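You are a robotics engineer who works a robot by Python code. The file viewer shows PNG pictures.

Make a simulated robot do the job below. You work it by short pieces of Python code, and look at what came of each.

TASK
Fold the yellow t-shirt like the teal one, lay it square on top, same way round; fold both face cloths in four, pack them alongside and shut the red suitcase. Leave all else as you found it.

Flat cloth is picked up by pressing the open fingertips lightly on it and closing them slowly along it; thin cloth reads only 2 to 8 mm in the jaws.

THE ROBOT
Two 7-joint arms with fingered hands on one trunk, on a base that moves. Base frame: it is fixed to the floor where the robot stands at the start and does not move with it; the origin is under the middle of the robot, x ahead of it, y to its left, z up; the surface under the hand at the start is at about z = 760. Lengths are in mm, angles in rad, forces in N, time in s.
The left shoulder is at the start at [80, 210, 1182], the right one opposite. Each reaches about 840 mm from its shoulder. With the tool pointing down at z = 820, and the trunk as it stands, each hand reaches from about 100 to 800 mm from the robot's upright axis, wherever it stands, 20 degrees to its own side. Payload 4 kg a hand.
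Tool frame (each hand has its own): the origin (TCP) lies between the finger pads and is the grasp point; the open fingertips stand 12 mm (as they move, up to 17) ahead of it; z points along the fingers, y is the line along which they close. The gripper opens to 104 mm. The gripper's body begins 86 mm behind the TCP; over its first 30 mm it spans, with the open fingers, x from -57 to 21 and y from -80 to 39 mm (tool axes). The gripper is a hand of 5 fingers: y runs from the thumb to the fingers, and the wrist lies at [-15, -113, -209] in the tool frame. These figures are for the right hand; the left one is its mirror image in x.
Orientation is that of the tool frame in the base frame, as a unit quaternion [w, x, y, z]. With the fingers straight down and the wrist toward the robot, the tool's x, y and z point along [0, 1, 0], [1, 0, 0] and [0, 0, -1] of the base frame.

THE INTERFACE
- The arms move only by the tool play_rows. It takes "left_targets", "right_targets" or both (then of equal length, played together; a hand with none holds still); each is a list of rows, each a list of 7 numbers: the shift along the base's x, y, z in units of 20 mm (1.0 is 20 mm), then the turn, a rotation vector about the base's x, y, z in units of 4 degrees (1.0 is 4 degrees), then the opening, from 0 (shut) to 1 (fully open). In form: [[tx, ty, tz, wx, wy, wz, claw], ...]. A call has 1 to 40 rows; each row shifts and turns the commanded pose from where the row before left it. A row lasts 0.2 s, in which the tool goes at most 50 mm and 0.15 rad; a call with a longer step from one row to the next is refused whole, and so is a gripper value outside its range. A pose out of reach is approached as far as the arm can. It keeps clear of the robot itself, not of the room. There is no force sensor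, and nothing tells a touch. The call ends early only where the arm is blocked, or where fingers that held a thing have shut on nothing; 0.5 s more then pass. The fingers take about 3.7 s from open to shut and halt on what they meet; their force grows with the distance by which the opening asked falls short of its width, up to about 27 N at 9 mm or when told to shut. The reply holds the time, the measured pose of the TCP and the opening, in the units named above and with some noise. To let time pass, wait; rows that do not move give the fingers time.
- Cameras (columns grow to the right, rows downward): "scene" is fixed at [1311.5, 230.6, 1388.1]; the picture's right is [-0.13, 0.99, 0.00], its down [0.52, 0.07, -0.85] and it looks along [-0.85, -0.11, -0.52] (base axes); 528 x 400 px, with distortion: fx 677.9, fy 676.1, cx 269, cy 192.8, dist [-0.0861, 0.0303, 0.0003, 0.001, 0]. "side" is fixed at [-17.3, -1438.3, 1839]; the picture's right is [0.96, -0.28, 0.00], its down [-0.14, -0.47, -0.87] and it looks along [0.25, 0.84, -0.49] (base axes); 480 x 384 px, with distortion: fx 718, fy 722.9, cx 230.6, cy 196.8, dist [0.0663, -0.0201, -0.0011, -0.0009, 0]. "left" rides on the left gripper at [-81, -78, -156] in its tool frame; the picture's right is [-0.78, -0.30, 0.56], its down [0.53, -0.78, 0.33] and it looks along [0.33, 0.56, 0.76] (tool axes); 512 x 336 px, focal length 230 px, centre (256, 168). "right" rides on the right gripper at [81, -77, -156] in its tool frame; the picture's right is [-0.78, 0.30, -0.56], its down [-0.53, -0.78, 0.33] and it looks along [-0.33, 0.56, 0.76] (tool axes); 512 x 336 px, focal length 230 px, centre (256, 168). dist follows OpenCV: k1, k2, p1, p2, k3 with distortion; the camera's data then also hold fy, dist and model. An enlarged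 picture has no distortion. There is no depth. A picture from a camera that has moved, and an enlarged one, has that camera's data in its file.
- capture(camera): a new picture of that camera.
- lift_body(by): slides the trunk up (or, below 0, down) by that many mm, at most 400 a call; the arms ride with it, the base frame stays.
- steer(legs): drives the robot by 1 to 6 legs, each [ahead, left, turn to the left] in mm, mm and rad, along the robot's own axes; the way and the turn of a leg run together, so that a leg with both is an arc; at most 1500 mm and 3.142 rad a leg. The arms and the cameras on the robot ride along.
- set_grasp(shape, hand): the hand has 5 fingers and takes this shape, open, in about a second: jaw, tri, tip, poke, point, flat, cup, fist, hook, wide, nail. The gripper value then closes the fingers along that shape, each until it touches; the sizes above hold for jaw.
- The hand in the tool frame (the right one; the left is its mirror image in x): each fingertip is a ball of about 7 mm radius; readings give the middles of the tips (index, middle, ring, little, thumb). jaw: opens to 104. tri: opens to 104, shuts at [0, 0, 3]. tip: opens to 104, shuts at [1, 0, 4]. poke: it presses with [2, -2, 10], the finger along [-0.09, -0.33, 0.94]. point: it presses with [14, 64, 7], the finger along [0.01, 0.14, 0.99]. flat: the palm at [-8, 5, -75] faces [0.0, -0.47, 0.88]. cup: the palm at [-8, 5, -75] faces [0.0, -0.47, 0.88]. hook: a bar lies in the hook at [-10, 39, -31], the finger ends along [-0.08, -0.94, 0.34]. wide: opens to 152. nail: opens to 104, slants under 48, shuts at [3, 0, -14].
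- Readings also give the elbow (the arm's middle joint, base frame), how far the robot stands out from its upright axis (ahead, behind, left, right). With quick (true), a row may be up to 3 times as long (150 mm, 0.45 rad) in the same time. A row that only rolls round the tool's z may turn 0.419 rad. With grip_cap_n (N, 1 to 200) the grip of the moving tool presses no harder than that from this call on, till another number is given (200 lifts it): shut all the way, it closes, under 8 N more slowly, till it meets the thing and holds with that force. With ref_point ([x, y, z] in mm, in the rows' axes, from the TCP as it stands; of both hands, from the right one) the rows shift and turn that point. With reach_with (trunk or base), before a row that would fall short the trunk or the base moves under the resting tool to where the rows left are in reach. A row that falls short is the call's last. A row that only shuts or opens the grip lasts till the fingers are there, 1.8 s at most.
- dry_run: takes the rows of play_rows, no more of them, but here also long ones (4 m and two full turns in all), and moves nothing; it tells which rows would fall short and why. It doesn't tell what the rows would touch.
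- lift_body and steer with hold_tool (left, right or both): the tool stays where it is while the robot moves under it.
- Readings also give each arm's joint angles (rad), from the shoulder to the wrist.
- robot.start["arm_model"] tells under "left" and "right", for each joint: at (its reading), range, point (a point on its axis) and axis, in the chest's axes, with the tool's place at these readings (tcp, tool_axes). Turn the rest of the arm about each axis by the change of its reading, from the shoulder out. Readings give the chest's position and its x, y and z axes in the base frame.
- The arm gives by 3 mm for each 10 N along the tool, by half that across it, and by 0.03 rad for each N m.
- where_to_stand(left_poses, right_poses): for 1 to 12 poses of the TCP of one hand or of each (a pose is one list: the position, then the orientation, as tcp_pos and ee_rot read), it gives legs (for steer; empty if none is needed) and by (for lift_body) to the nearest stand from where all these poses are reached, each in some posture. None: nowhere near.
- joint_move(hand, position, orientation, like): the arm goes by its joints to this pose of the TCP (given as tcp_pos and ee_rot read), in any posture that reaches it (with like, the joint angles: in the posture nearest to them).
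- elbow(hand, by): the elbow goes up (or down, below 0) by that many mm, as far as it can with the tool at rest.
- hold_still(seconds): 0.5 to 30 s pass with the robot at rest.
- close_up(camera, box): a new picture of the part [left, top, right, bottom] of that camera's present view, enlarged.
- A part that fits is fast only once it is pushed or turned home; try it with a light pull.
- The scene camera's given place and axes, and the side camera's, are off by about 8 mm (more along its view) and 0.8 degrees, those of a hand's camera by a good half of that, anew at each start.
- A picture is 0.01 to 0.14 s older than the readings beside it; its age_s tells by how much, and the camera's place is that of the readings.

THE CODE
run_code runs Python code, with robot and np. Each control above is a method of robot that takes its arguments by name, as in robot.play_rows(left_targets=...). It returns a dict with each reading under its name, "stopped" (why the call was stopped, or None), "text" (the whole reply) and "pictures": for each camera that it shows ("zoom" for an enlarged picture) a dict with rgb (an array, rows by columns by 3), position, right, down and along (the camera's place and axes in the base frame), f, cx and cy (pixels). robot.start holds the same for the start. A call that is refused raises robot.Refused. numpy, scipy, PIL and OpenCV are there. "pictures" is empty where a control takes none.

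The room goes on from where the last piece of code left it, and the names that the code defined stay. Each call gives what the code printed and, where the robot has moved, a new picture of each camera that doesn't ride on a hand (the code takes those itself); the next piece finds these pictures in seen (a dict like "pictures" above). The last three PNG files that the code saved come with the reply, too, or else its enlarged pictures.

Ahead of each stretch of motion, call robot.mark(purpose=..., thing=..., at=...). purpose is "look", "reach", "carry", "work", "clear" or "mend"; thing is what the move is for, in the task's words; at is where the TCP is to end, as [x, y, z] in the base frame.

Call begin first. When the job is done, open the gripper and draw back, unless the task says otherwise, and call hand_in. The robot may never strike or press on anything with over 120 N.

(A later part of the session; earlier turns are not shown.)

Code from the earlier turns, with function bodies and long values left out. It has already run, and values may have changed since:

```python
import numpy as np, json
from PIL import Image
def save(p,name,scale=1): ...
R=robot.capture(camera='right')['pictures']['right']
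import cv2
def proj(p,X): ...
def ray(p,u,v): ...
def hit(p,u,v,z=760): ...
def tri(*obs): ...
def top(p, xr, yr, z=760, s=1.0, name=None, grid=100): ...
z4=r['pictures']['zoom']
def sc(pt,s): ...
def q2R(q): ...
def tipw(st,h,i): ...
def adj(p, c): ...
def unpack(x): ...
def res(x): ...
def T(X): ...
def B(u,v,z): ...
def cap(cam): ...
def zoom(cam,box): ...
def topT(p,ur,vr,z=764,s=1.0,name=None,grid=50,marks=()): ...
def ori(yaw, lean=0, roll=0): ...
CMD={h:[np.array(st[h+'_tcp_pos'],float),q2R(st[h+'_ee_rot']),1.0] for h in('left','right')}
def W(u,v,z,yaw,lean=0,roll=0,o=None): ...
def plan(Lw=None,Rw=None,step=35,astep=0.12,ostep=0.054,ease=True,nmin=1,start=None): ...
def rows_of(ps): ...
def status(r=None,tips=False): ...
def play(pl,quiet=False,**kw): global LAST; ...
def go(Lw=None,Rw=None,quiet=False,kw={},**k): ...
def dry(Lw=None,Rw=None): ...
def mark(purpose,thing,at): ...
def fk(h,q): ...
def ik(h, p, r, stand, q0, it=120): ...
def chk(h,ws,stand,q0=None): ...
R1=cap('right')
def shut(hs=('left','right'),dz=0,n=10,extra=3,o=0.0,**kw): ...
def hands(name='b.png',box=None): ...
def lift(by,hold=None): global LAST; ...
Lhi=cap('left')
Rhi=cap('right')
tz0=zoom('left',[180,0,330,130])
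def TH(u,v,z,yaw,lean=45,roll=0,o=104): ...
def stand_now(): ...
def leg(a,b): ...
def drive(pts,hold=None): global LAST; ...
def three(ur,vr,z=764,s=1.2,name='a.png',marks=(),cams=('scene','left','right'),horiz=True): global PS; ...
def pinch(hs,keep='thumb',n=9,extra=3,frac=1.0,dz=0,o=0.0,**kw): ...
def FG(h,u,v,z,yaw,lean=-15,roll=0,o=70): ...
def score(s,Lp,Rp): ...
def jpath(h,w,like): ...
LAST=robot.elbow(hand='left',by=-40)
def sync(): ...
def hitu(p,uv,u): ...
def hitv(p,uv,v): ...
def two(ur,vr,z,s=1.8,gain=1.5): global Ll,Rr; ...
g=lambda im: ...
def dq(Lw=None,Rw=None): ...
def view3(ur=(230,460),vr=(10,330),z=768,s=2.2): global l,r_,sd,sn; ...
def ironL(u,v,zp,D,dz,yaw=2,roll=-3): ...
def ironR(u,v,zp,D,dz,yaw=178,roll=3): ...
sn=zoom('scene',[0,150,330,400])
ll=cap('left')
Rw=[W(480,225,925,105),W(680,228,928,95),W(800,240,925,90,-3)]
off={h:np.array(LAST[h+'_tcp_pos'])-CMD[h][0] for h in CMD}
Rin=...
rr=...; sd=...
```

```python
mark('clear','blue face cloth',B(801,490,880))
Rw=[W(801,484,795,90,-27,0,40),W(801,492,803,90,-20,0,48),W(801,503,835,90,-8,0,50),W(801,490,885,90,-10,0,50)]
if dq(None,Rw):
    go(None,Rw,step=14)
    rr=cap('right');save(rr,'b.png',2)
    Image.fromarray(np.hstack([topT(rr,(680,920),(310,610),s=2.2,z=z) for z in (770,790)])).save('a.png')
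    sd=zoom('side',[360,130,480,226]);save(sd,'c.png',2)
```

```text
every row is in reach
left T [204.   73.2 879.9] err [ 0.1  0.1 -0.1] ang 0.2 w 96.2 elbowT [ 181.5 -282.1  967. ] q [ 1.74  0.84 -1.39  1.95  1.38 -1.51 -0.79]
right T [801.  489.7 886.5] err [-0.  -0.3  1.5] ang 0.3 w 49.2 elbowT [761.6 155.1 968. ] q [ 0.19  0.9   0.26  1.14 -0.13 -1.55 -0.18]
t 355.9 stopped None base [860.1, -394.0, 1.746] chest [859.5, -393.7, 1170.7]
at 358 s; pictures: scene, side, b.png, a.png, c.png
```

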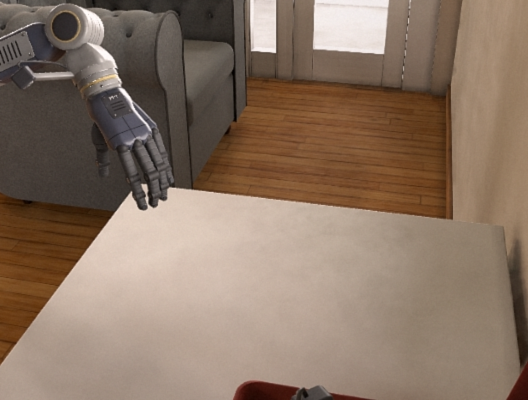

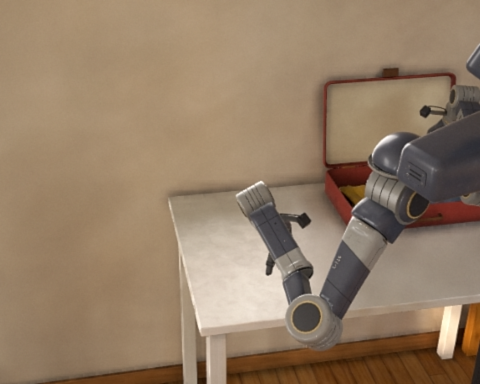

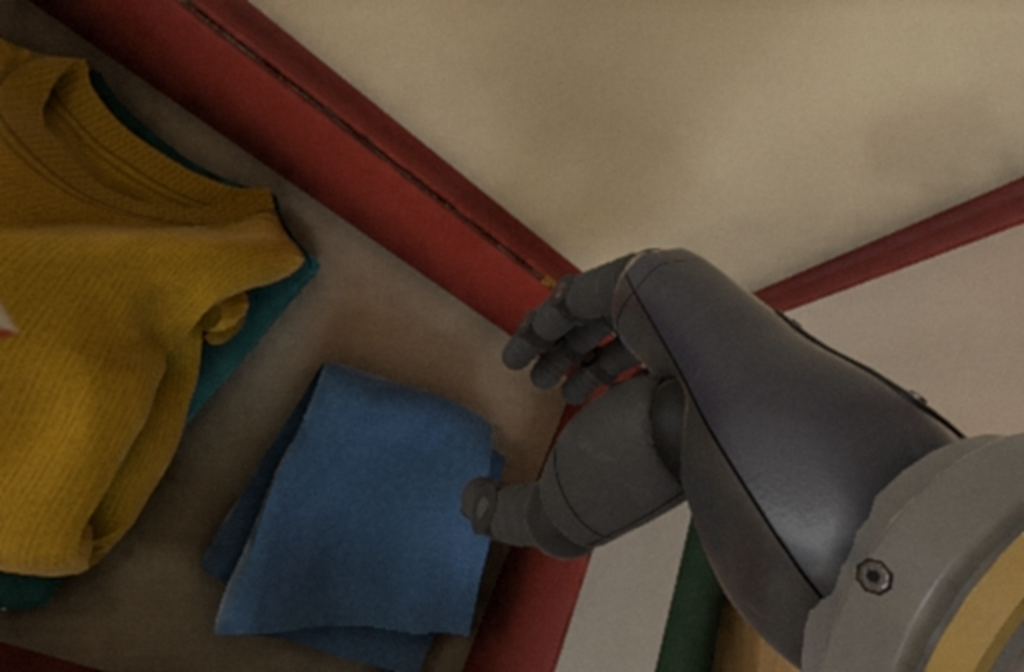

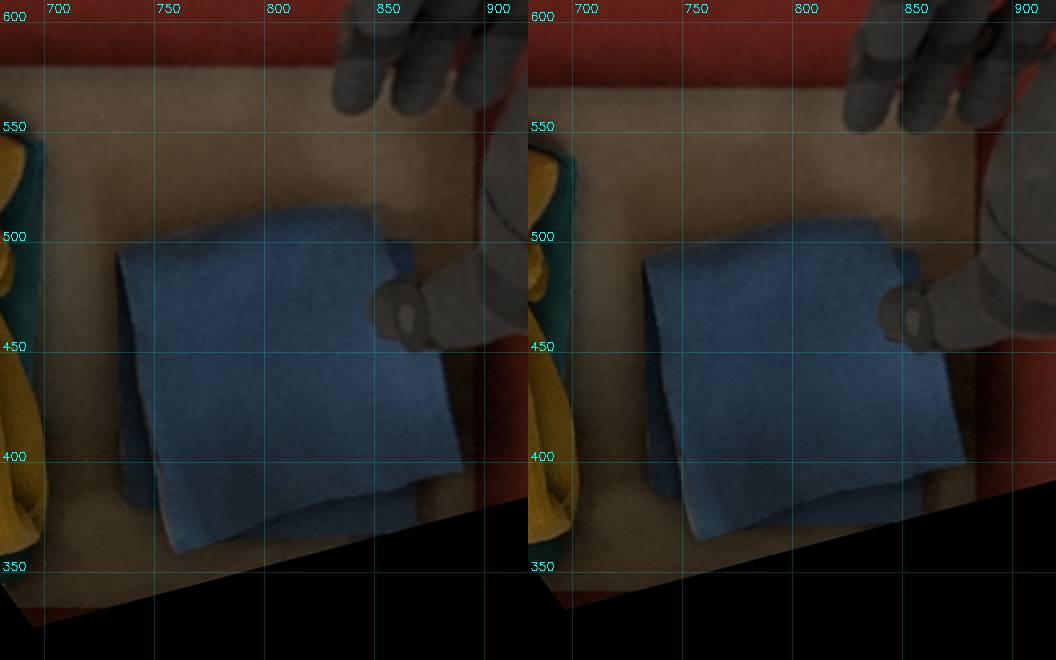

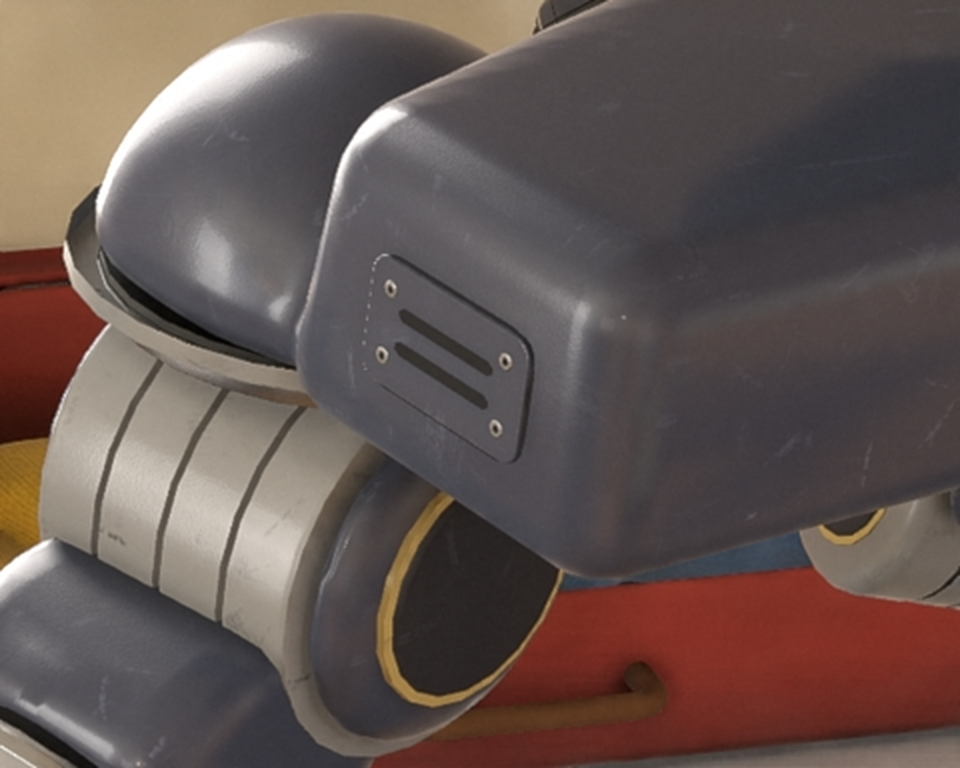

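```python
mark('work','blue face cloth',B(803,518,785))
Rw=[W(802,475,850,90,0,1,22),W(803,462,812,90,4,2,0),W(803,460,786,90,5,2,0)]
if dq(None,Rw+[W(803,518,785,90,5,2,0)]):
    go(None,Rw,step=16)
    status(tips=True)
    r1=cap('right')
    go(None,[W(803,476,785,90,5,2,0)],step=8)
    status(tips=True)
    rr=cap('right');save(rr,'b.png',2)
    Image.fromarray(np.clip(1.6*np.hstack([topT(p,(680,920),(310,610),s=2.2,z=775) for p in (r1,rr)]).astype(float),0,255).astype(np.uint8)).save('a.png')
```

```text
every row is in reach
left T [203.8  72.8 879.8] err [-0.2 -0.3 -0.2] ang 0.2 w 96.2 elbowT [ 181.4 -281.1  967. ] q [ 1.74  0.84 -1.39  1.95  1.38 -1.51 -0.79]
right T [802.7 460.6 790.2] err [-0.2  0.6  4.2] ang 0.2 w 0.0 elbowT [757.7  50.4 894. ] q [ 0.13  0.47  0.35  1.38  0.04 -1.11 -0.24]
t 361.9 stopped None base [860.1, -393.9, 1.746] chest [859.2, -394.7, 1170.4]
left T [203.8  72.8 879.8] err [-0.2 -0.3 -0.2] ang 0.2 w 96.2 elbowT [ 181.4 -281.1  967. ] q [ 1.74  0.84 -1.39  1.95  1.38 -1.51 -0.79]
   tips [[-6.0, 58.4, 3.1], [10.9, 58.9, 3.7], [28.0, 59.9, -0.1], [43.5, 57.3, -19.8], [0.0, -60.3, 0.6]] z [869.8, 869.1, 872.9, 892.6, 872.2]
right T [802.7 460.6 790.2] err [-0.2  0.6  4.2] ang 0.2 w 0.0 elbowT [757.7  50.4 894. ] q [ 0.13  0.47  0.35  1.38  0.04 -1.11 -0.24]
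   tips [[6.3, 3.1, 4.5], [-10.1, -0.3, 3.2], [-28.4, -0.1, -0.2], [-42.6, 1.8, -12.2], [-0.8, -2.7, 3.7]] z [779.2, 779.6, 782.4, 794.0, 779.2]
t 361.9 stopped None base [860.1, -393.9, 1.746] chest [859.2, -394.7, 1170.4]
left T [203.7  72.7 879.8] err [-0.3 -0.4 -0.2] ang 0.2 w 96.2 elbowT [ 181.4 -281.1  967. ] q [ 1.74  0.84 -1.39  1.94  1.38 -1.51 -0.79]
right T [802.5 475.  789. ] err [-0.6 -1.   4. ] ang 0.3 w 0.0 elbowT [757.6  63.4 900. ] q [ 0.14  0.52  0.35  1.31  0.03 -1.09 -0.24]
t 364.0 stopped None base [860.0, -394.0, 1.746] chest [859.1, -395.1, 1170.4]
left T [203.7  72.7 879.8] err [-0.3 -0.4 -0.2] ang 0.2 w 96.2 elbowT [ 181.4 -281.1  967. ] q [ 1.74  0.84 -1.39  1.94  1.38 -1.51 -0.79]
   tips [[-6.0, 58.4, 3.1], [10.9, 58.9, 3.7], [28.0, 59.9, -0.1], [43.5, 57.3, -19.8], [0.0, -60.3, 0.6]] z [869.8, 869.1, 872.9, 892.6, 872.2]
right T [802.5 475.  789. ] err [-0.6 -1.   4. ] ang 0.3 w 0.0 elbowT [757.6  63.4 900. ] q [ 0.14  0.52  0.35  1.31  0.03 -1.09 -0.24]
   tips [[6.9, 2.1, 3.9], [-9.5, -0.3, 4.2], [-27.3, -2.0, -1.5], [-42.6, 1.8, -12.2], [-1.0, 0.7, 1.5]] z [778.5, 777.5, 782.4, 792.9, 780.5]
t 364.0 stopped None base [860.0, -394.0, 1.746] chest [859.1, -395.1, 1170.4]
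at 365 s; pictures: scene, side, b.png, a.png
```

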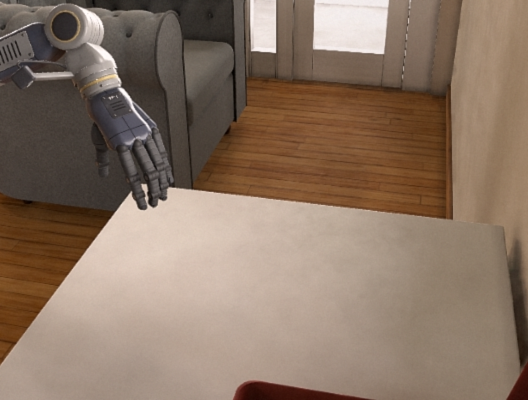

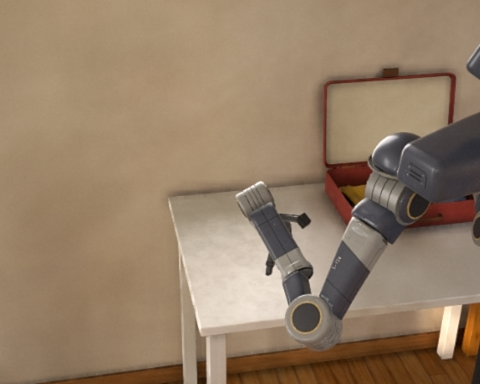

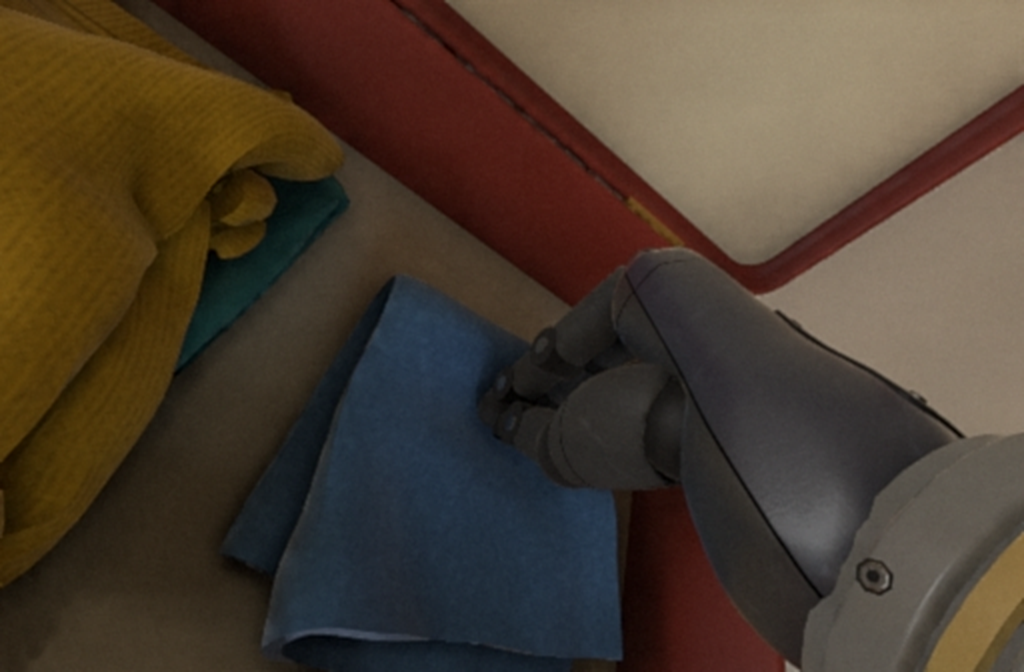

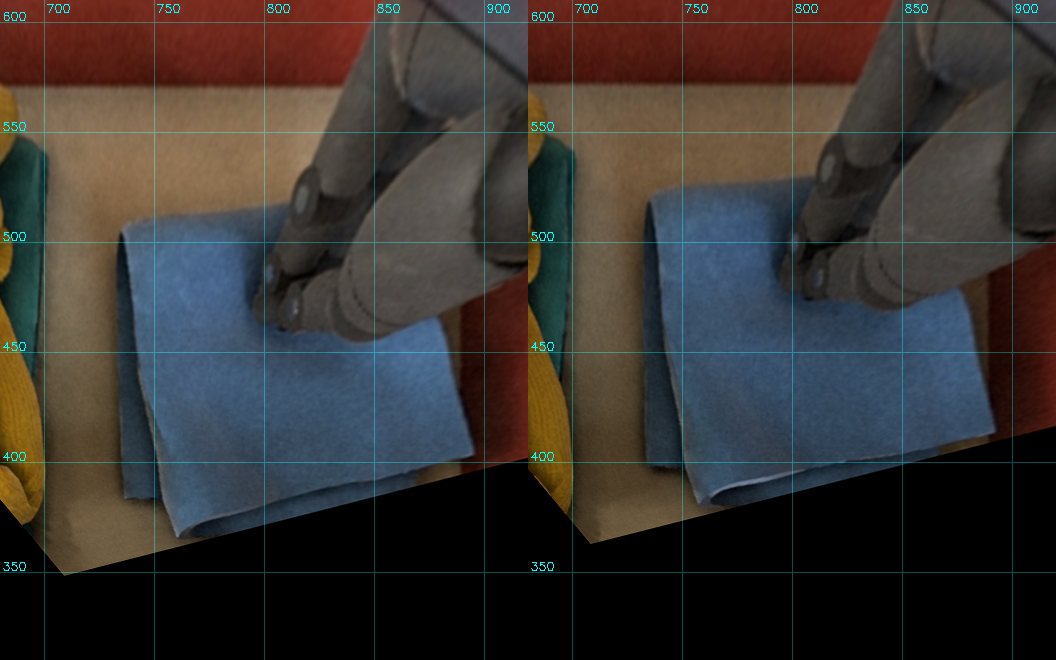

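```python
Rw=[W(802,500,785.5,90,6,2,0),W(801,517,785.5,90,8,2,0)]
go(None,Rw,step=12)
Rw=[W(801,515,810,90,8,2,0),W(802,470,880,90,5,0,25),W(810,380,905,88,5,0,45)]
R2=[W(850,230,915,75,10,0,50),W(885,140,900,60,10,0,50)]
if dq(None,Rw+R2):
    mark('reach','pink face cloth',B(885,140,900))
    go(None,Rw,step=35)
    ra=cap('right');save(ra,'b.png',2)
    Image.fromarray(np.clip(1.6*topT(ra,(480,920),(300,610),s=2.2,z=785).astype(float),0,255).astype(np.uint8)).save('a.png')
```

```text
left T [203.8  72.8 879.9] err [-0.2 -0.3 -0.1] ang 0.2 w 96.2 elbowT [ 181.4 -281.1  967. ] q [ 1.74  0.84 -1.39  1.95  1.38 -1.51 -0.79]
right T [800.8 516.2 789.1] err [-0.3 -0.8  3.6] ang 0.5 w 0.0 elbowT [758.4  88.6 914. ] q [ 0.16  0.61  0.34  1.15  0.02 -0.97 -0.25]
t 368.6 stopped None base [860.1, -394.0, 1.746] chest [859.1, -394.9, 1170.4]
right hand would fall short: row 5 (row 5: the arm would meet the robot's body; short by 61.0 mm and 0.175 rad; the last pose is i
at 369 s; pictures: scene, side
```

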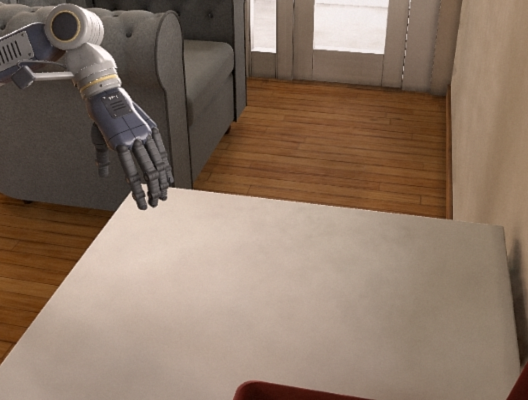

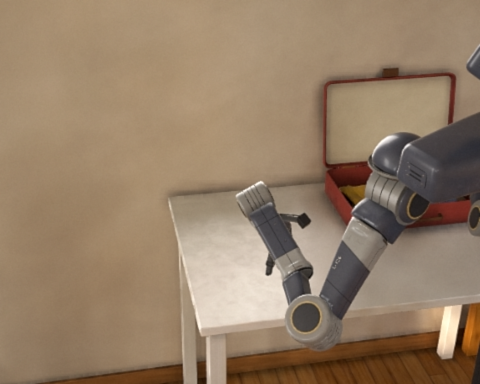

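```python
mark('clear','blue face cloth',B(810,380,905))
R2=[W(860,300,915,88,5,0,50),W(885,250,915,85,5,0,50)]
if dq(None,Rw+R2):
    go(None,Rw,step=35)
    ra=cap('right')
    Image.fromarray(np.clip(1.6*topT(ra,(480,920),(300,610),s=2.2,z=785).astype(float),0,255).astype(np.uint8)).save('a.png')
    mark('reach','pink face cloth',B(885,140,915))
    go(None,R2,step=35)
    rb=cap('right');save(rb,'b.png',2)
    print(T(rb['position']))
```

```text
every row is in reach
left T [203.9  73.2 879.8] err [ 0.   0.1 -0.2] ang 0.2 w 96.2 elbowT [ 181.4 -281.1  967. ] q [ 1.74  0.84 -1.39  1.95  1.38 -1.51 -0.79]
right T [809.2 379.6 905.9] err [-0.8 -0.3  0.9] ang 0.3 w 42.0 elbowT [758.2  44.4 892. ] q [ 0.12  0.45  0.33  1.88 -0.02 -1.58 -0.18]
t 373.0 stopped None base [860.1, -394.0, 1.746] chest [859.4, -394.2, 1170.4]
left T [203.9  73.1 879.8] err [ 0.   0.  -0.2] ang 0.2 w 96.2 elbowT [ 180.4 -281.2  967. ] q [ 1.74  0.84 -1.39  1.94  1.38 -1.51 -0.79]
right T [884.9 249.4 915.9] err [-0.2 -0.6  0.9] ang 0.1 w 47.6 elbowT [773.  -20.6 873. ] q [ 0.32  0.21  0.51  2.26  0.24 -1.78 -0.38]
t 375.6 stopped None base [860.1, -394.0, 1.746] chest [859.6, -394.8, 1170.4]
[ 797.   164.9 1066.2]
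at 376 s; pictures: scene, side, a.png, b.png
```

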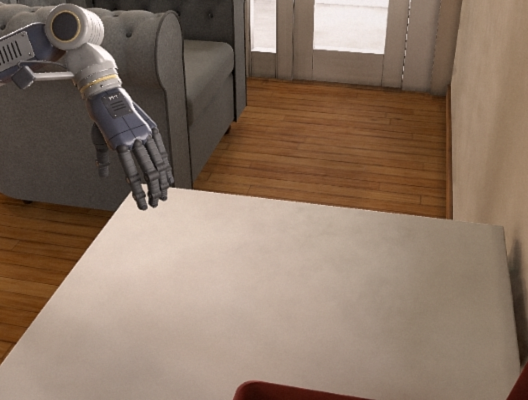

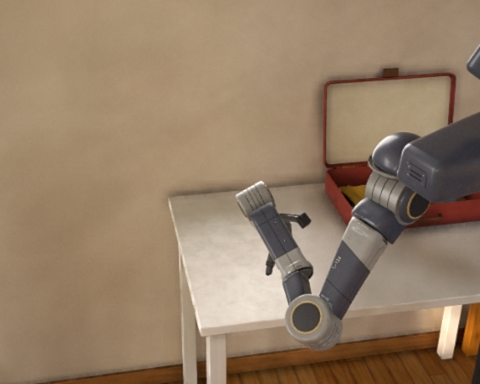

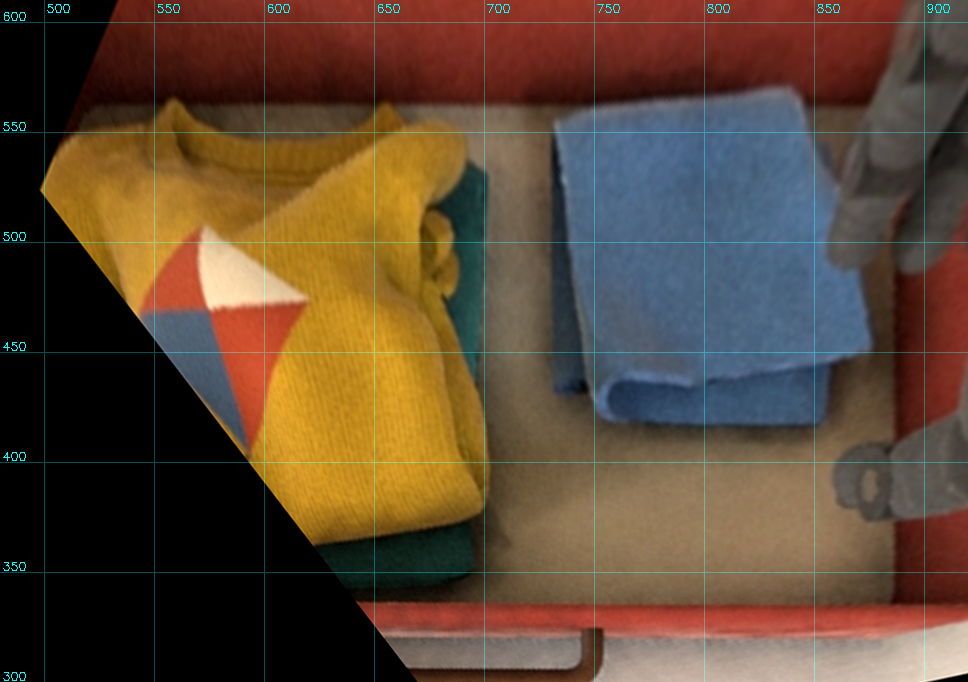

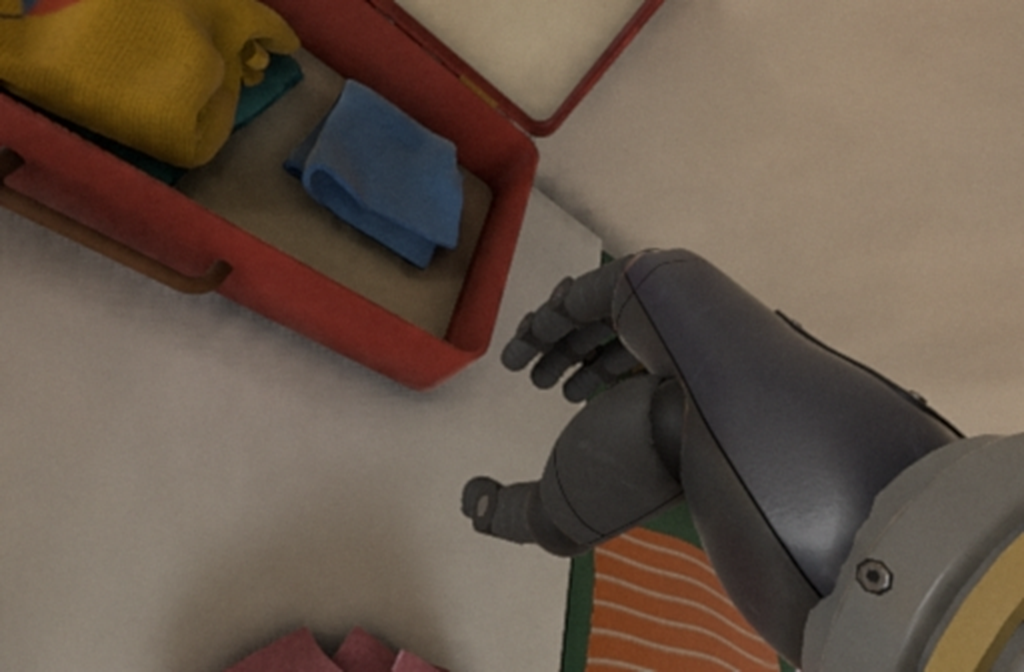

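```python
drive([(590,-340,105)])
off={h:np.array(LAST[h+'_tcp_pos'])-CMD[h][0] for h in CMD}
for h in CMD: CMD[h][0]=CMD[h][0]+np.array([off[h][0],off[h][1],0])
rc=cap('right');save(rc,'b.png',2)
print(T(rc['position']))
uv=proj(rc,B(890,120,800));print(uv)
z1=zoom('right',[uv[0]-90,uv[1]-60,uv[0]+90,uv[1]+60]);Image.fromarray(np.clip(z1['rgb']*1.7,0,255).astype(np.uint8)).resize((1024,683),Image.LANCZOS).save('a.png')
```

```text
[[-138.72   44.05   -0.  ]]
stand [ 592.1 -341.8  104.3]
left T [198.3 -74.1 879.7] err [-5.  -4.7 -0.3] ang 0.3 w 96.2 elbowT [ 173.2 -428.4  967. ] q [ 1.74  0.84 -1.39  1.94  1.38 -1.51 -0.79]
right T [879.7  99.2 915.8] err [-6.5  0.7  0.8] ang 0.3 w 47.6 elbowT [ 767.  -170.7  873. ] q [ 0.32  0.21  0.51  2.26  0.24 -1.78 -0.38]
t 380.4 stopped None base [842.8, -540.2, 1.733] chest [839.6, -542.8, 1170.4]
[ 791.7   14.6 1066.4]
[209.56577591 222.91746718]
at 382 s; pictures: scene, side, b.png, a.png
```

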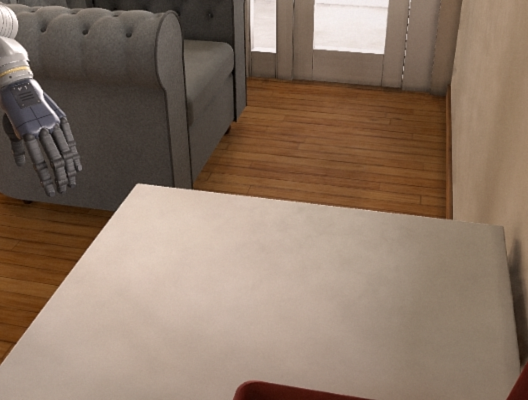

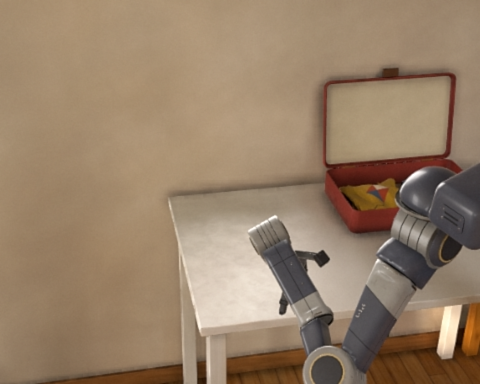

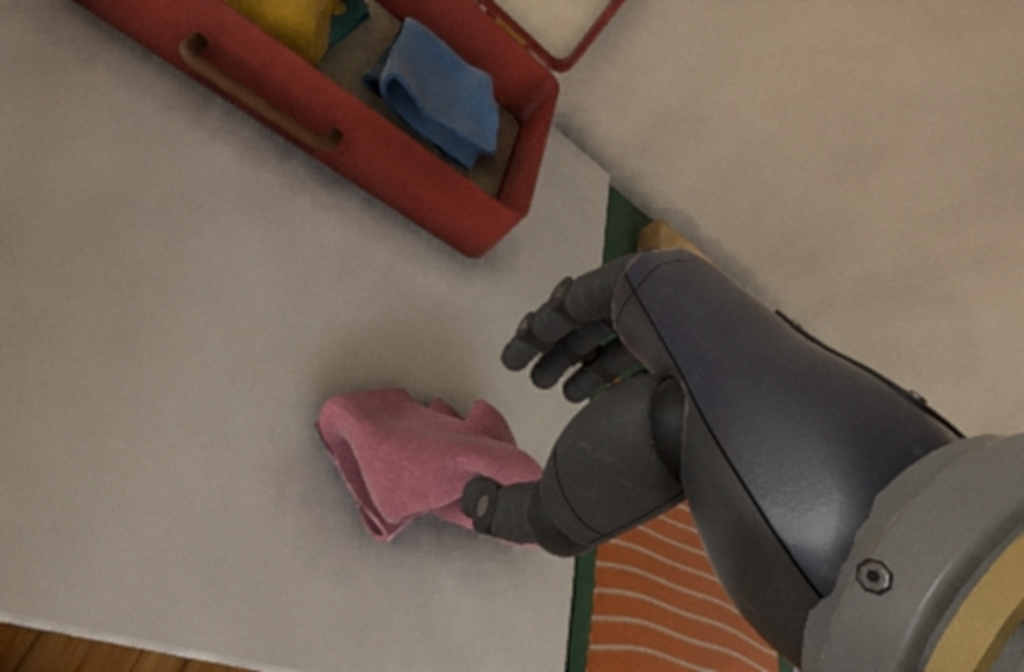

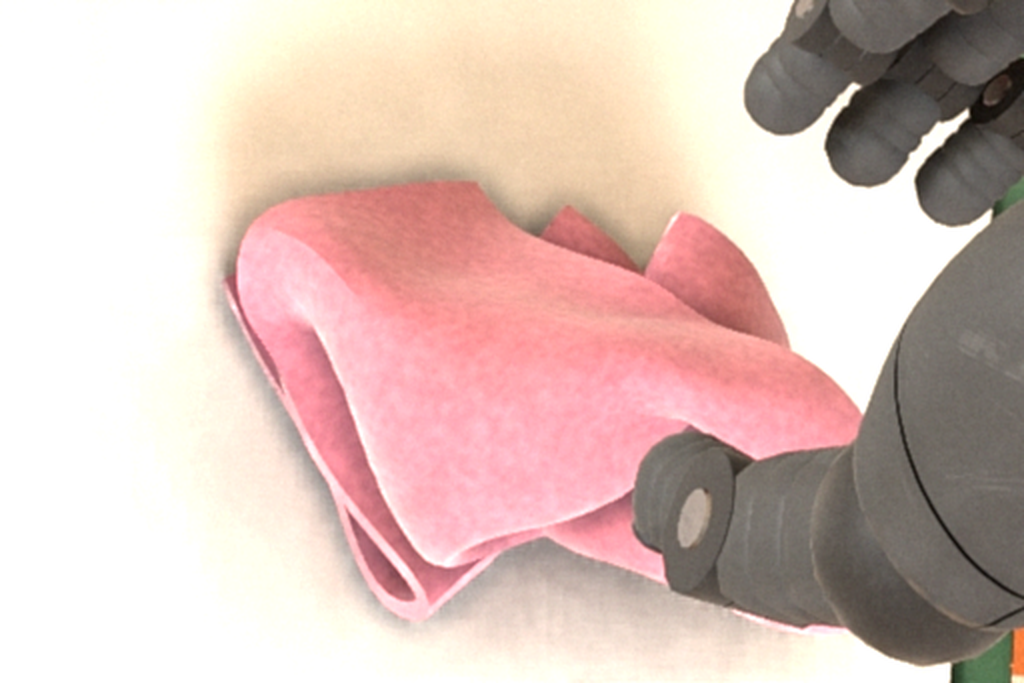

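```python
z1=zoom('right',[145,165,295,290]);save(z1,'a.png',2)
ll=cap('left');uv=proj(ll,B(890,120,800));print(uv)
save(ll,'c.png',2)
Image.fromarray(np.clip(1.6*np.hstack([topT(p,(790,1030),(30,230),s=2.5,z=790) for p in (rb,rc)]).astype(float),0,255).astype(np.uint8)).save('b.png')
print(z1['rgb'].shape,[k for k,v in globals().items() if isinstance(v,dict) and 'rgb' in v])
```

```text
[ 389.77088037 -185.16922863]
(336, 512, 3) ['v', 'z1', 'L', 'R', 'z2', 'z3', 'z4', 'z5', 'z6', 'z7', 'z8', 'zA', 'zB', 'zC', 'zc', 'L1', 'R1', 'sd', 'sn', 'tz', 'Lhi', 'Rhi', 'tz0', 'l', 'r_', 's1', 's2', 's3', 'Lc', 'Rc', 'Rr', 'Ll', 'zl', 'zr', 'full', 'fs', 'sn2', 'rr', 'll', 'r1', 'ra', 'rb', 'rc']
at 385 s; pictures: a.png, c.png, b.png
```

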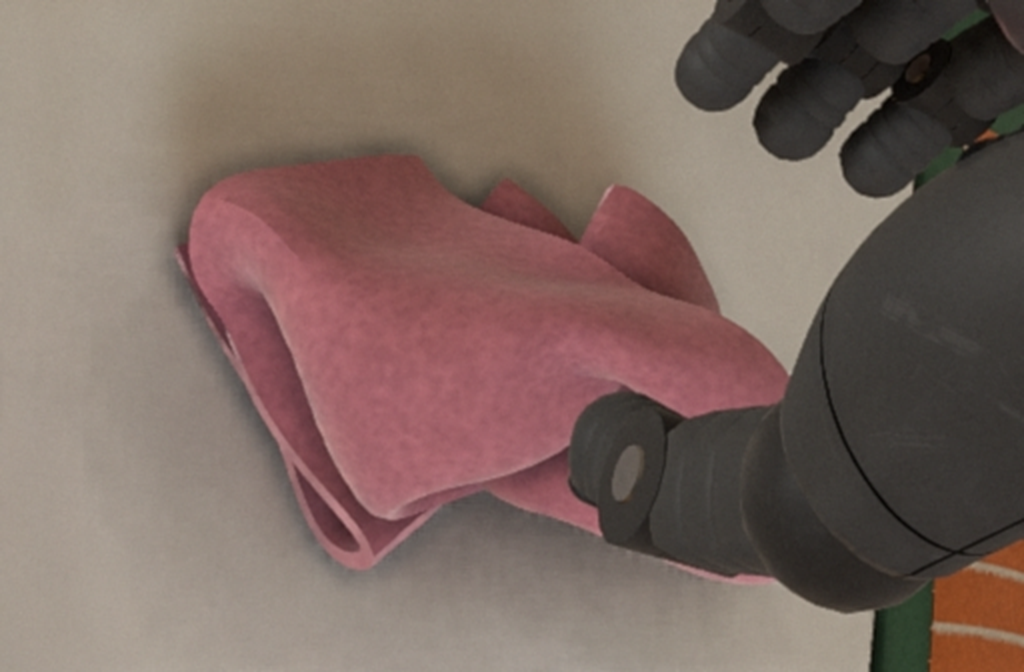

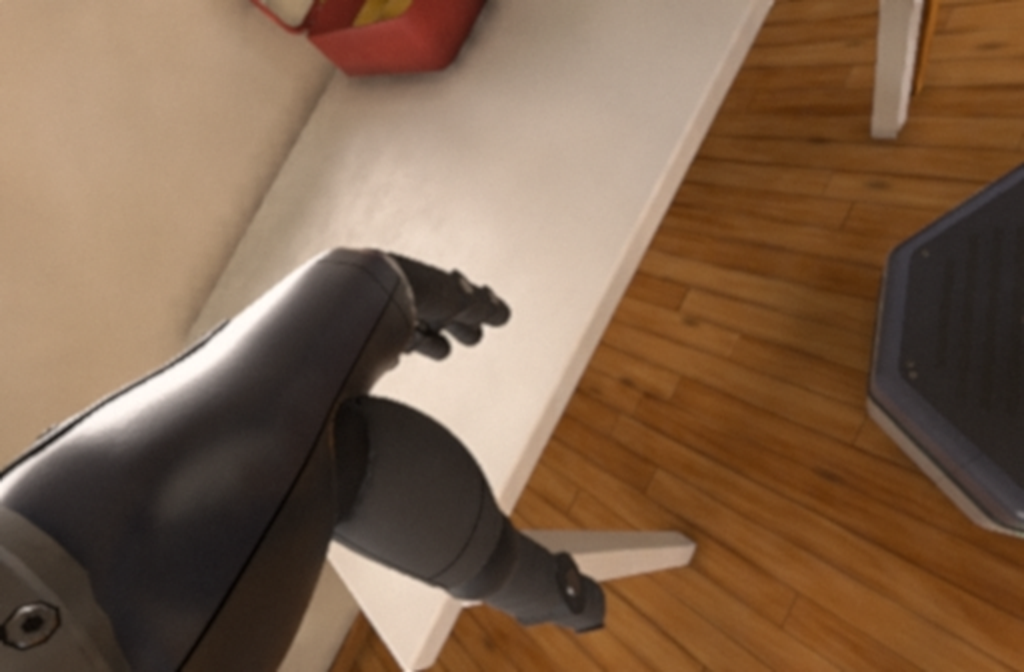

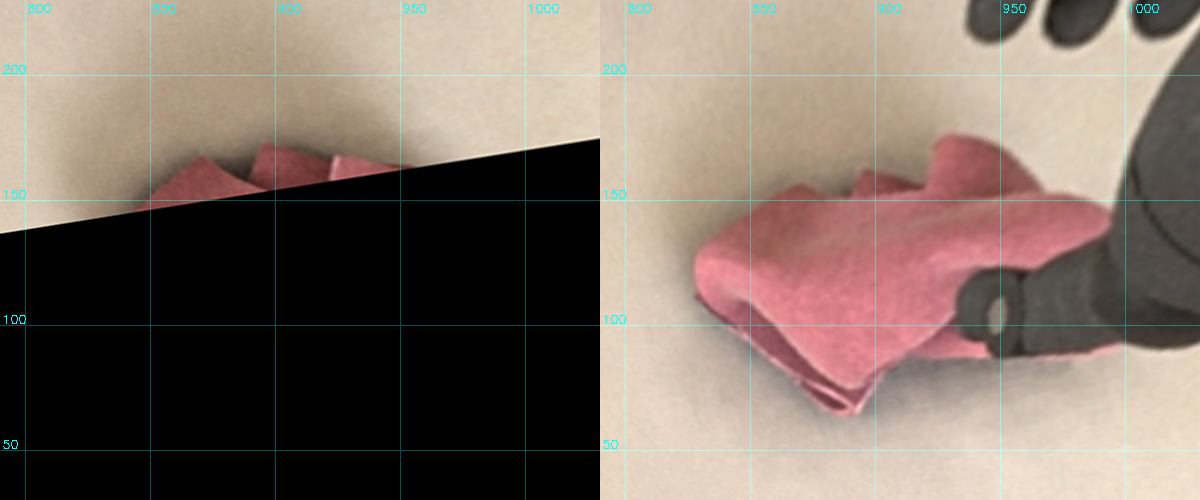

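```python
tiles=[]
for k in ['v','L','R','z2','z3','z4','z5','z6','z7','z8','zA','zB','zC','zc','L1','R1','tz','Lhi','Rhi','tz0','s1','s2','s3','Lc','Rc','zl','zr','Rr','Ll']:
    p=globals()[k]
    try: uv=proj(p,B(900,120,795))
    except Exception as e: continue
    h,w=p['rgb'].shape[:2]
    if np.all(np.isfinite(uv)) and 0<uv[0]<w and 0<uv[1]<h:
        d=np.linalg.norm(p['position']-B(900,120,795));rad=130*p['f']/d
        print(k,uv.round(),T(p['position']),round(rad))
        im=Image.fromarray(p['rgb'].astype(np.uint8)).crop((int(uv[0]-rad),int(uv[1]-rad),int(uv[0]+rad),int(uv[1]+rad))).resize((400,400),Image.LANCZOS)
        a=np.array(im);cv2.putText(a,k,(5,20),0,0.7,(0,255,255),2);tiles.append(a)
while len(tiles)%3: tiles.append(np.zeros((400,400,3),np.uint8))
Image.fromarray(np.vstack([np.hstack(tiles[i:i+3]) for i in range(0,len(tiles),3)])).save('a.png')
```

```text
R [310.  39.] [ 144.2  206.7 1106.2] 36
z4 [340. 108.] [ 144.2  206.7 1106.2] 102
R1 [413.  64.] [ -5.  244.7 958.4] 32
Lhi [247.  35.] [ -55.2  318.5 1319.4] 27
Rhi [306.  88.] [ -65.2  189.5 1325.6] 27
tz0 [235.  89.] [ -55.2  318.5 1319.4] 70
Rc [352.  12.] [   7.7  170.4 1007.8] 33
Ll [159. 158.] [592.   26.6 966.6] 82
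at 385 s; pictures: a.png
```

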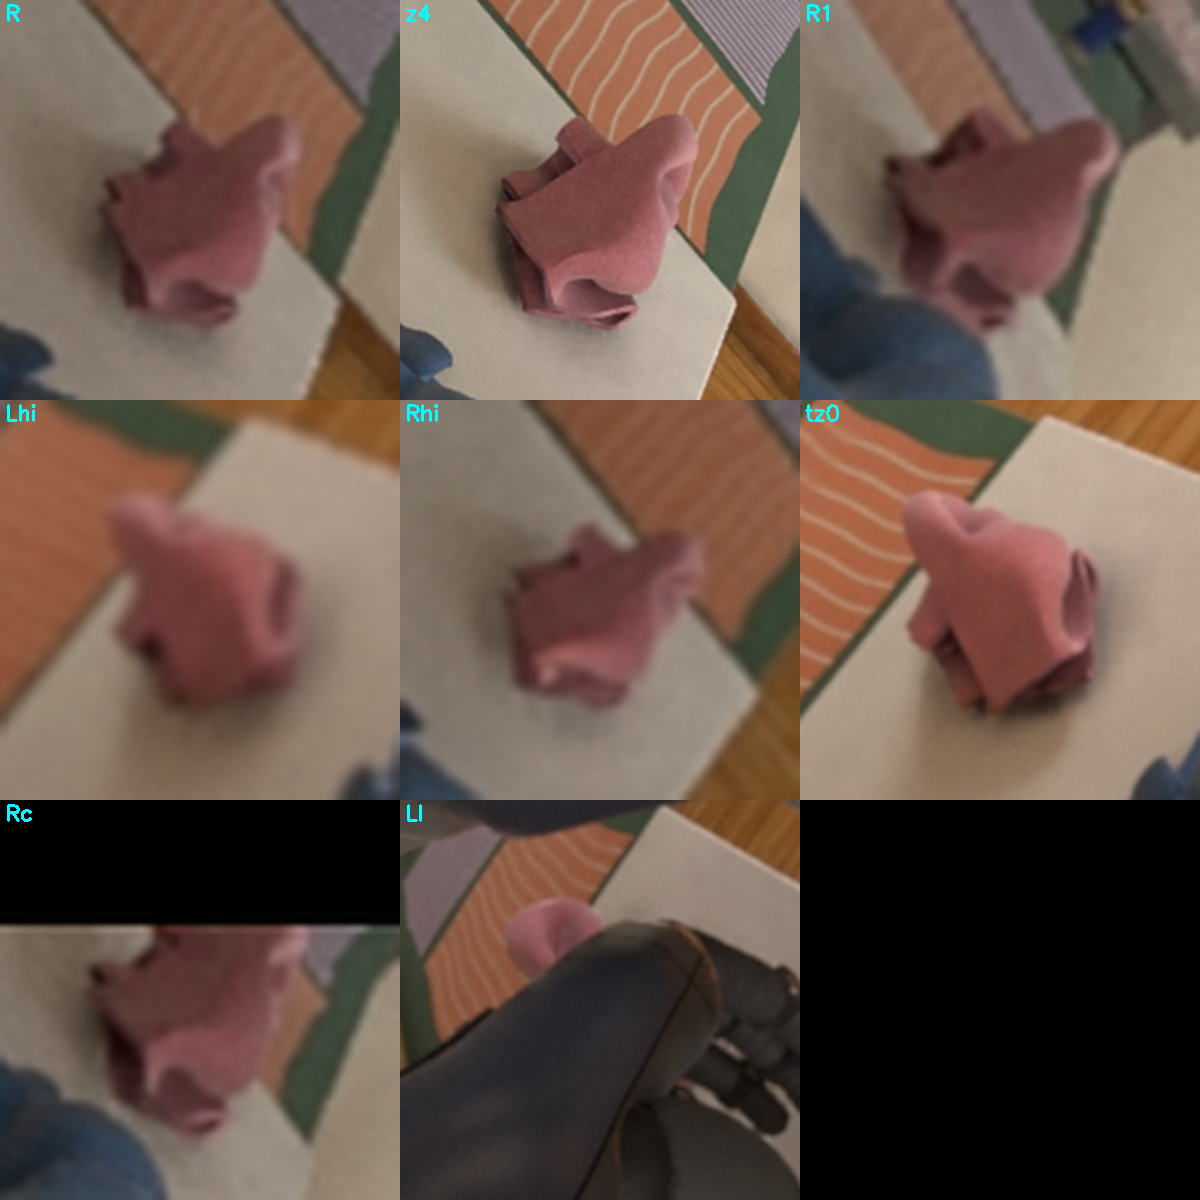

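```python
def t3(*o):
    X,e=tri(*o);print(T(X),np.round(e,1));return X
print('C1');C1=t3((z1,*sc((420,156),2)),(rb,*sc((305,629),2)),(z4,289,113),(tz0,231.5,128))
t3((z1,*sc((420,156),2)),(rb,*sc((305,629),2)))
print('second');t3((z1,*sc((505,180),2)),(rb,*sc((355,628),2)))
print('third');t3((z1,*sc((612,186),2)),(rb,*sc((403,651),2)))
print('loop');t3((z1,*sc((235,200),2)),(z4,313.5,144.7),(tz0,257,108))
print('tower');t3((z4,381,66),(tz0,209,53),(z1,*sc((770,400),2)))
print('front fold');t3((z1,*sc((380,512),2)),(z4,368,150),(tz0,257,66))
a=Image.fromarray(z4['rgb'].astype(np.uint8)).crop((270,50,410,190)).resize((700,700),Image.LANCZOS)
b=Image.fromarray(tz0['rgb'].astype(np.uint8)).crop((185,40,285,140)).resize((700,700),Image.LANCZOS)
Image.fromarray(np.clip(1.3*np.hstack([a,b]).astype(float),0,255).astype(np.uint8)).save('a.png')
```

```text
C1
[877.2 165.1 767. ] [3.7 1.8 7.9 3.1]
[876.7 166.9 771.4] [0.5 0.5]
second
[902.9 172.5 769.8] [0.1 0.1]
third
[919.5 167.1 802.8] [0.1 0.1]
loop
[834.5 125.2 782.1] [5.3 5.2 1.6]
tower
[952.8 112.  838. ] [4.6 5.3 3.4]
front fold
[888.5  72.1 795.3] [2.4 4.5 2.4]
at 385 s; pictures: a.png
```

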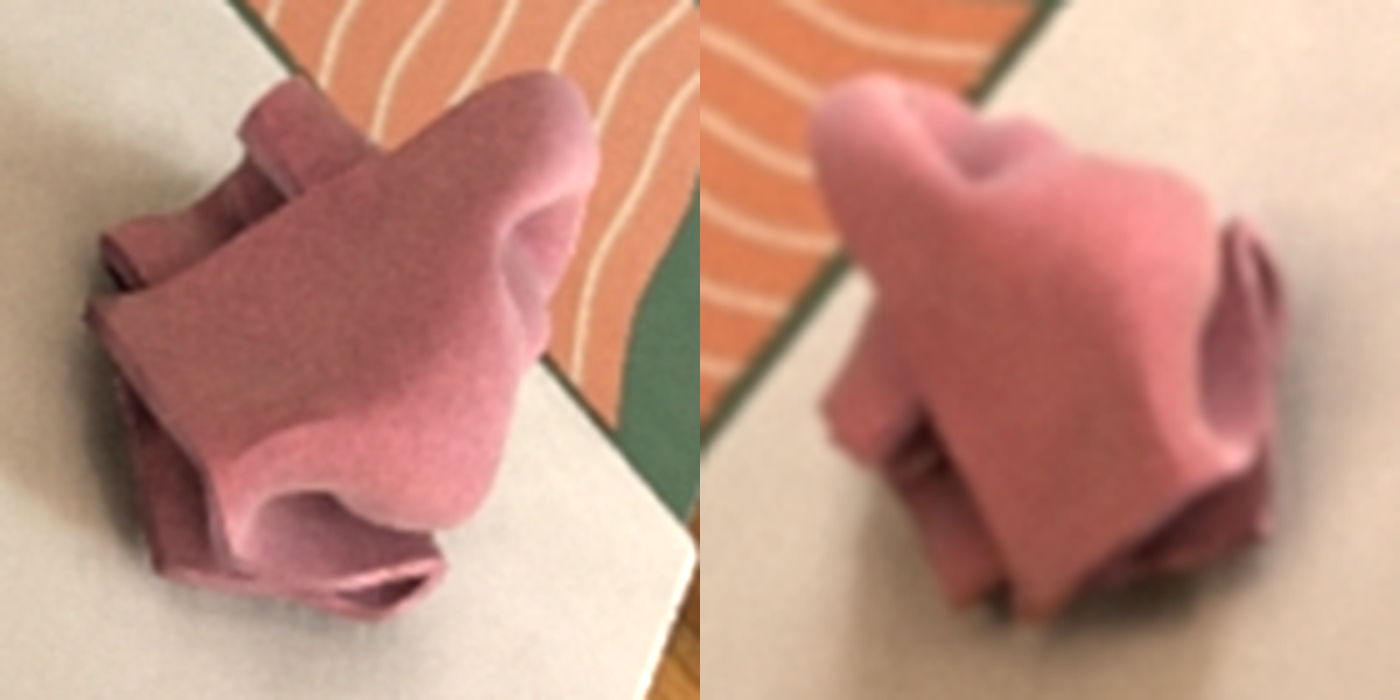

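```python
st=(*stand_now(),1170)
print(st)
for yaw in (135,120):
  for lean in (-30,-40,-50):
    print(yaw,lean)
    ws=[W(860,130,900,100,-5),W(845,160,850,yaw-10,lean/2),FG('right',843,168,800,yaw,lean,0,44),FG('right',843,168,772,yaw,lean,0,44),FG('right',870,145,773,yaw,lean,0,44)]
    dq(None,ws)
chk('right',[W(860,130,900,100,-5),W(845,160,850,125,-20),FG('right',843,168,800,135,-40,0,44),FG('right',870,145,773,135,-40,0,44)],st)
```

```text
(np.float64(592.1), np.float64(-341.8), np.float64(104.29358589617168), 1170)
135 -30
every row is in reach
135 -40
every row is in reach
135 -50
every row is in reach
120 -30
every row is in reach
120 -40
every row is in reach
120 -50
every row is in reach
  right [860. 130. 900.] err 0 0 lim 0.95 q [ 0.7   0.37 -0.04  2.03  0.33 -1.9  -0.4 ] elbow [ 817. -133.  883.]
  right [845. 160. 850.] err 0 0 lim 0.84 q [ 1.26  0.81 -1.1   1.65  0.87 -1.68 -0.31] elbow [ 966. -117.  957.]
  right [851.5 148.2 822. ] err 0 0 lim 0.72 q [ 1.12  1.33 -1.71  1.43  1.34 -1.45 -0.18] elbow [1013.  -40. 1101.]
  right [878.5 125.2 795. ] err 0 0 lim 0.70 q [ 1.23  1.29 -1.78  1.48  1.29 -1.4  -0.22] elbow [1028.  -69. 1090.]
at 389 s; pictures: scene, side
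```

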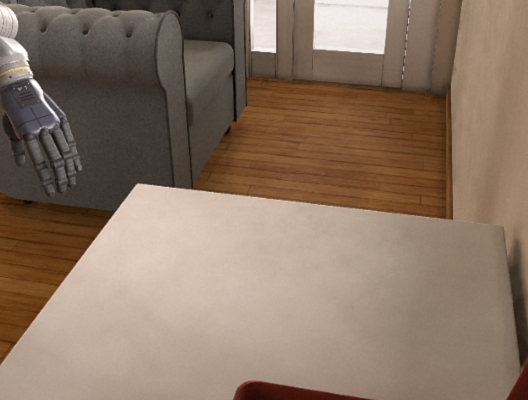

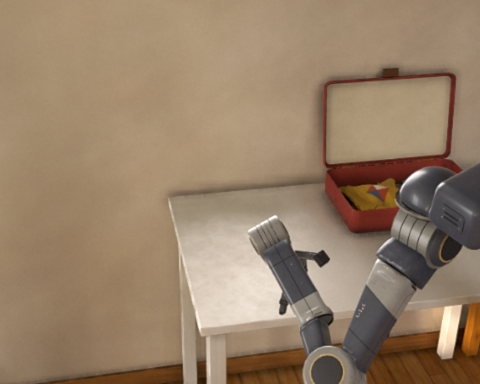

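```python
ims=[]
for p in (Rhi,R1,Lhi,R):
    a=np.ascontiguousarray(p['rgb'].astype(np.uint8)).copy()
    for z in (0,400,760,950,1100):
        uv=proj(p,B(1060,-70,z))
        if np.all(np.isfinite(uv)): cv2.circle(a,(int(uv[0]),int(uv[1])),3,(0,255,255),1)
    ims.append(a)
Image.fromarray(np.vstack([np.hstack(ims[:2]),np.hstack(ims[2:])])).resize((1536,1008),Image.LANCZOS).save('a.png')
```

```text
at 389 s; pictures: a.png
```

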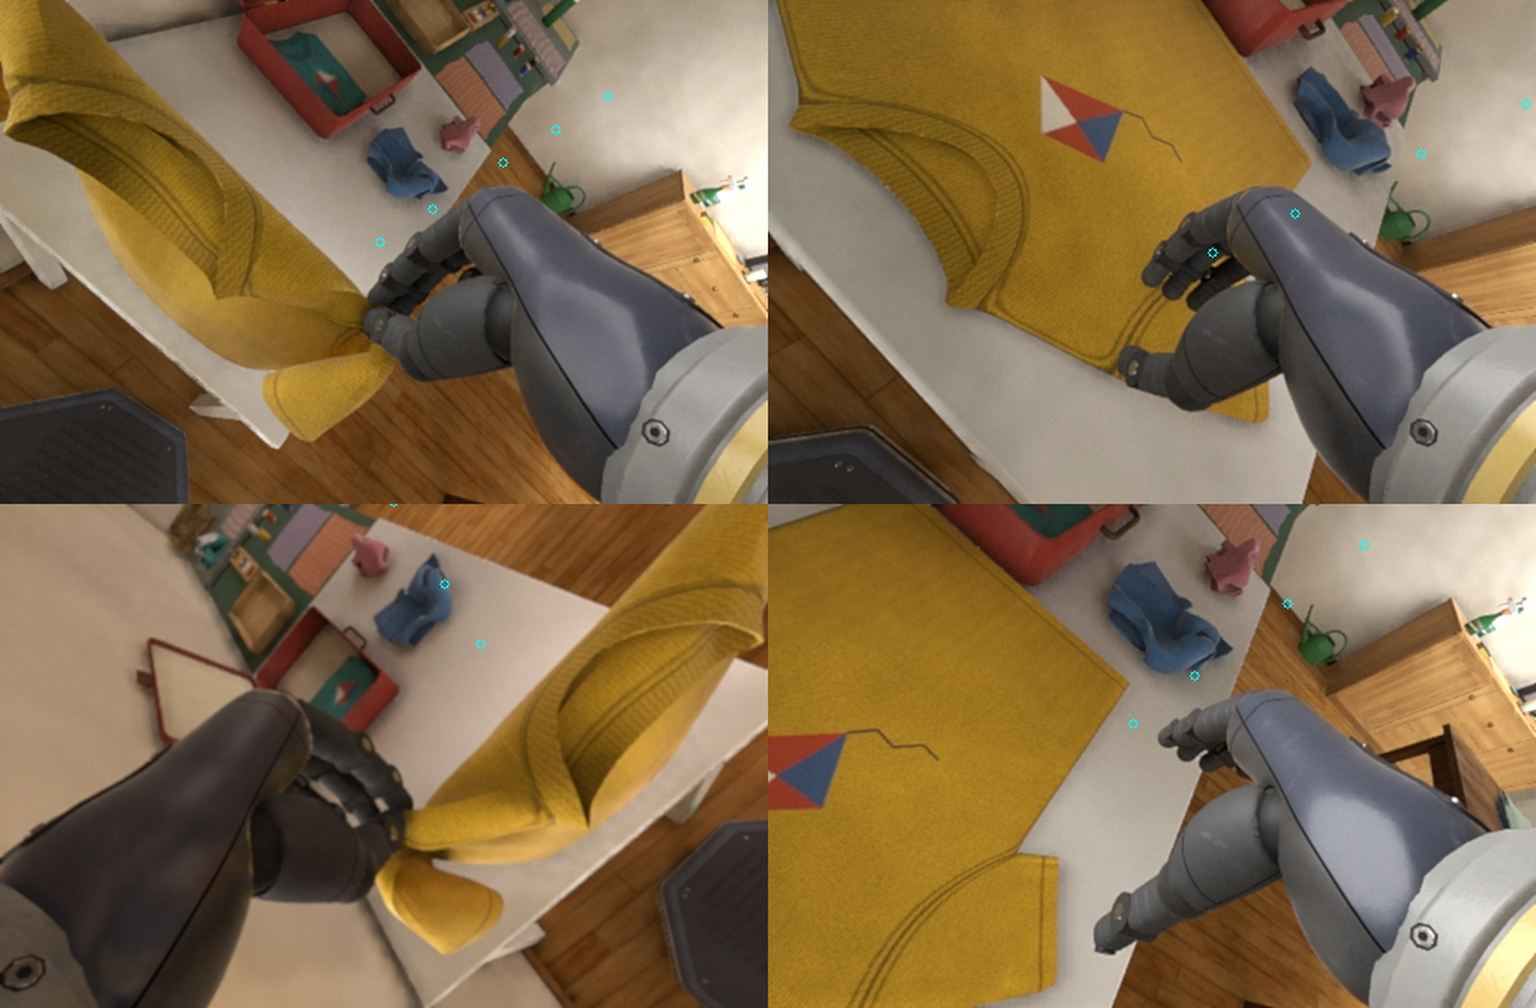

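```python
ws=[W(865,125,900,100,-5,0,46),W(845,158,860,125,-22,0,44),FG('right',838,174,800,135,-40,0,44)]
if dq(None,ws):
    mark('reach','pink face cloth',FG('right',870,145,773,135,-40,0,44)[0])
    go(None,ws,step=30)
    rd=cap('right');save(rd,'b.png',2)
    zd=zoom('right',[150,130,350,300]);save(zd,'a.png',2)
    print(T(rd['position']))
```

```text
every row is in reach
left T [198.5 -74.1 880. ] err [ 0.2 -0.1  0. ] ang 0.3 w 96.2 elbowT [ 173.2 -428.4  967. ] q [ 1.74  0.84 -1.39  1.95  1.39 -1.51 -0.79]
right T [847.7 153.6 823.2] err [ 1.1 -0.7  1.2] ang 0.3 w 43.8 elbowT [861.6 -70.  923. ] q [ 0.73  0.66 -0.55  1.41  0.32 -2.01 -0.7 ]
t 394.2 stopped None base [842.8, -540.1, 1.733] chest [839.8, -542.1, 1170.1]
[763.  126.5 994.7]
at 396 s; pictures: scene, side, b.png, a.png
```

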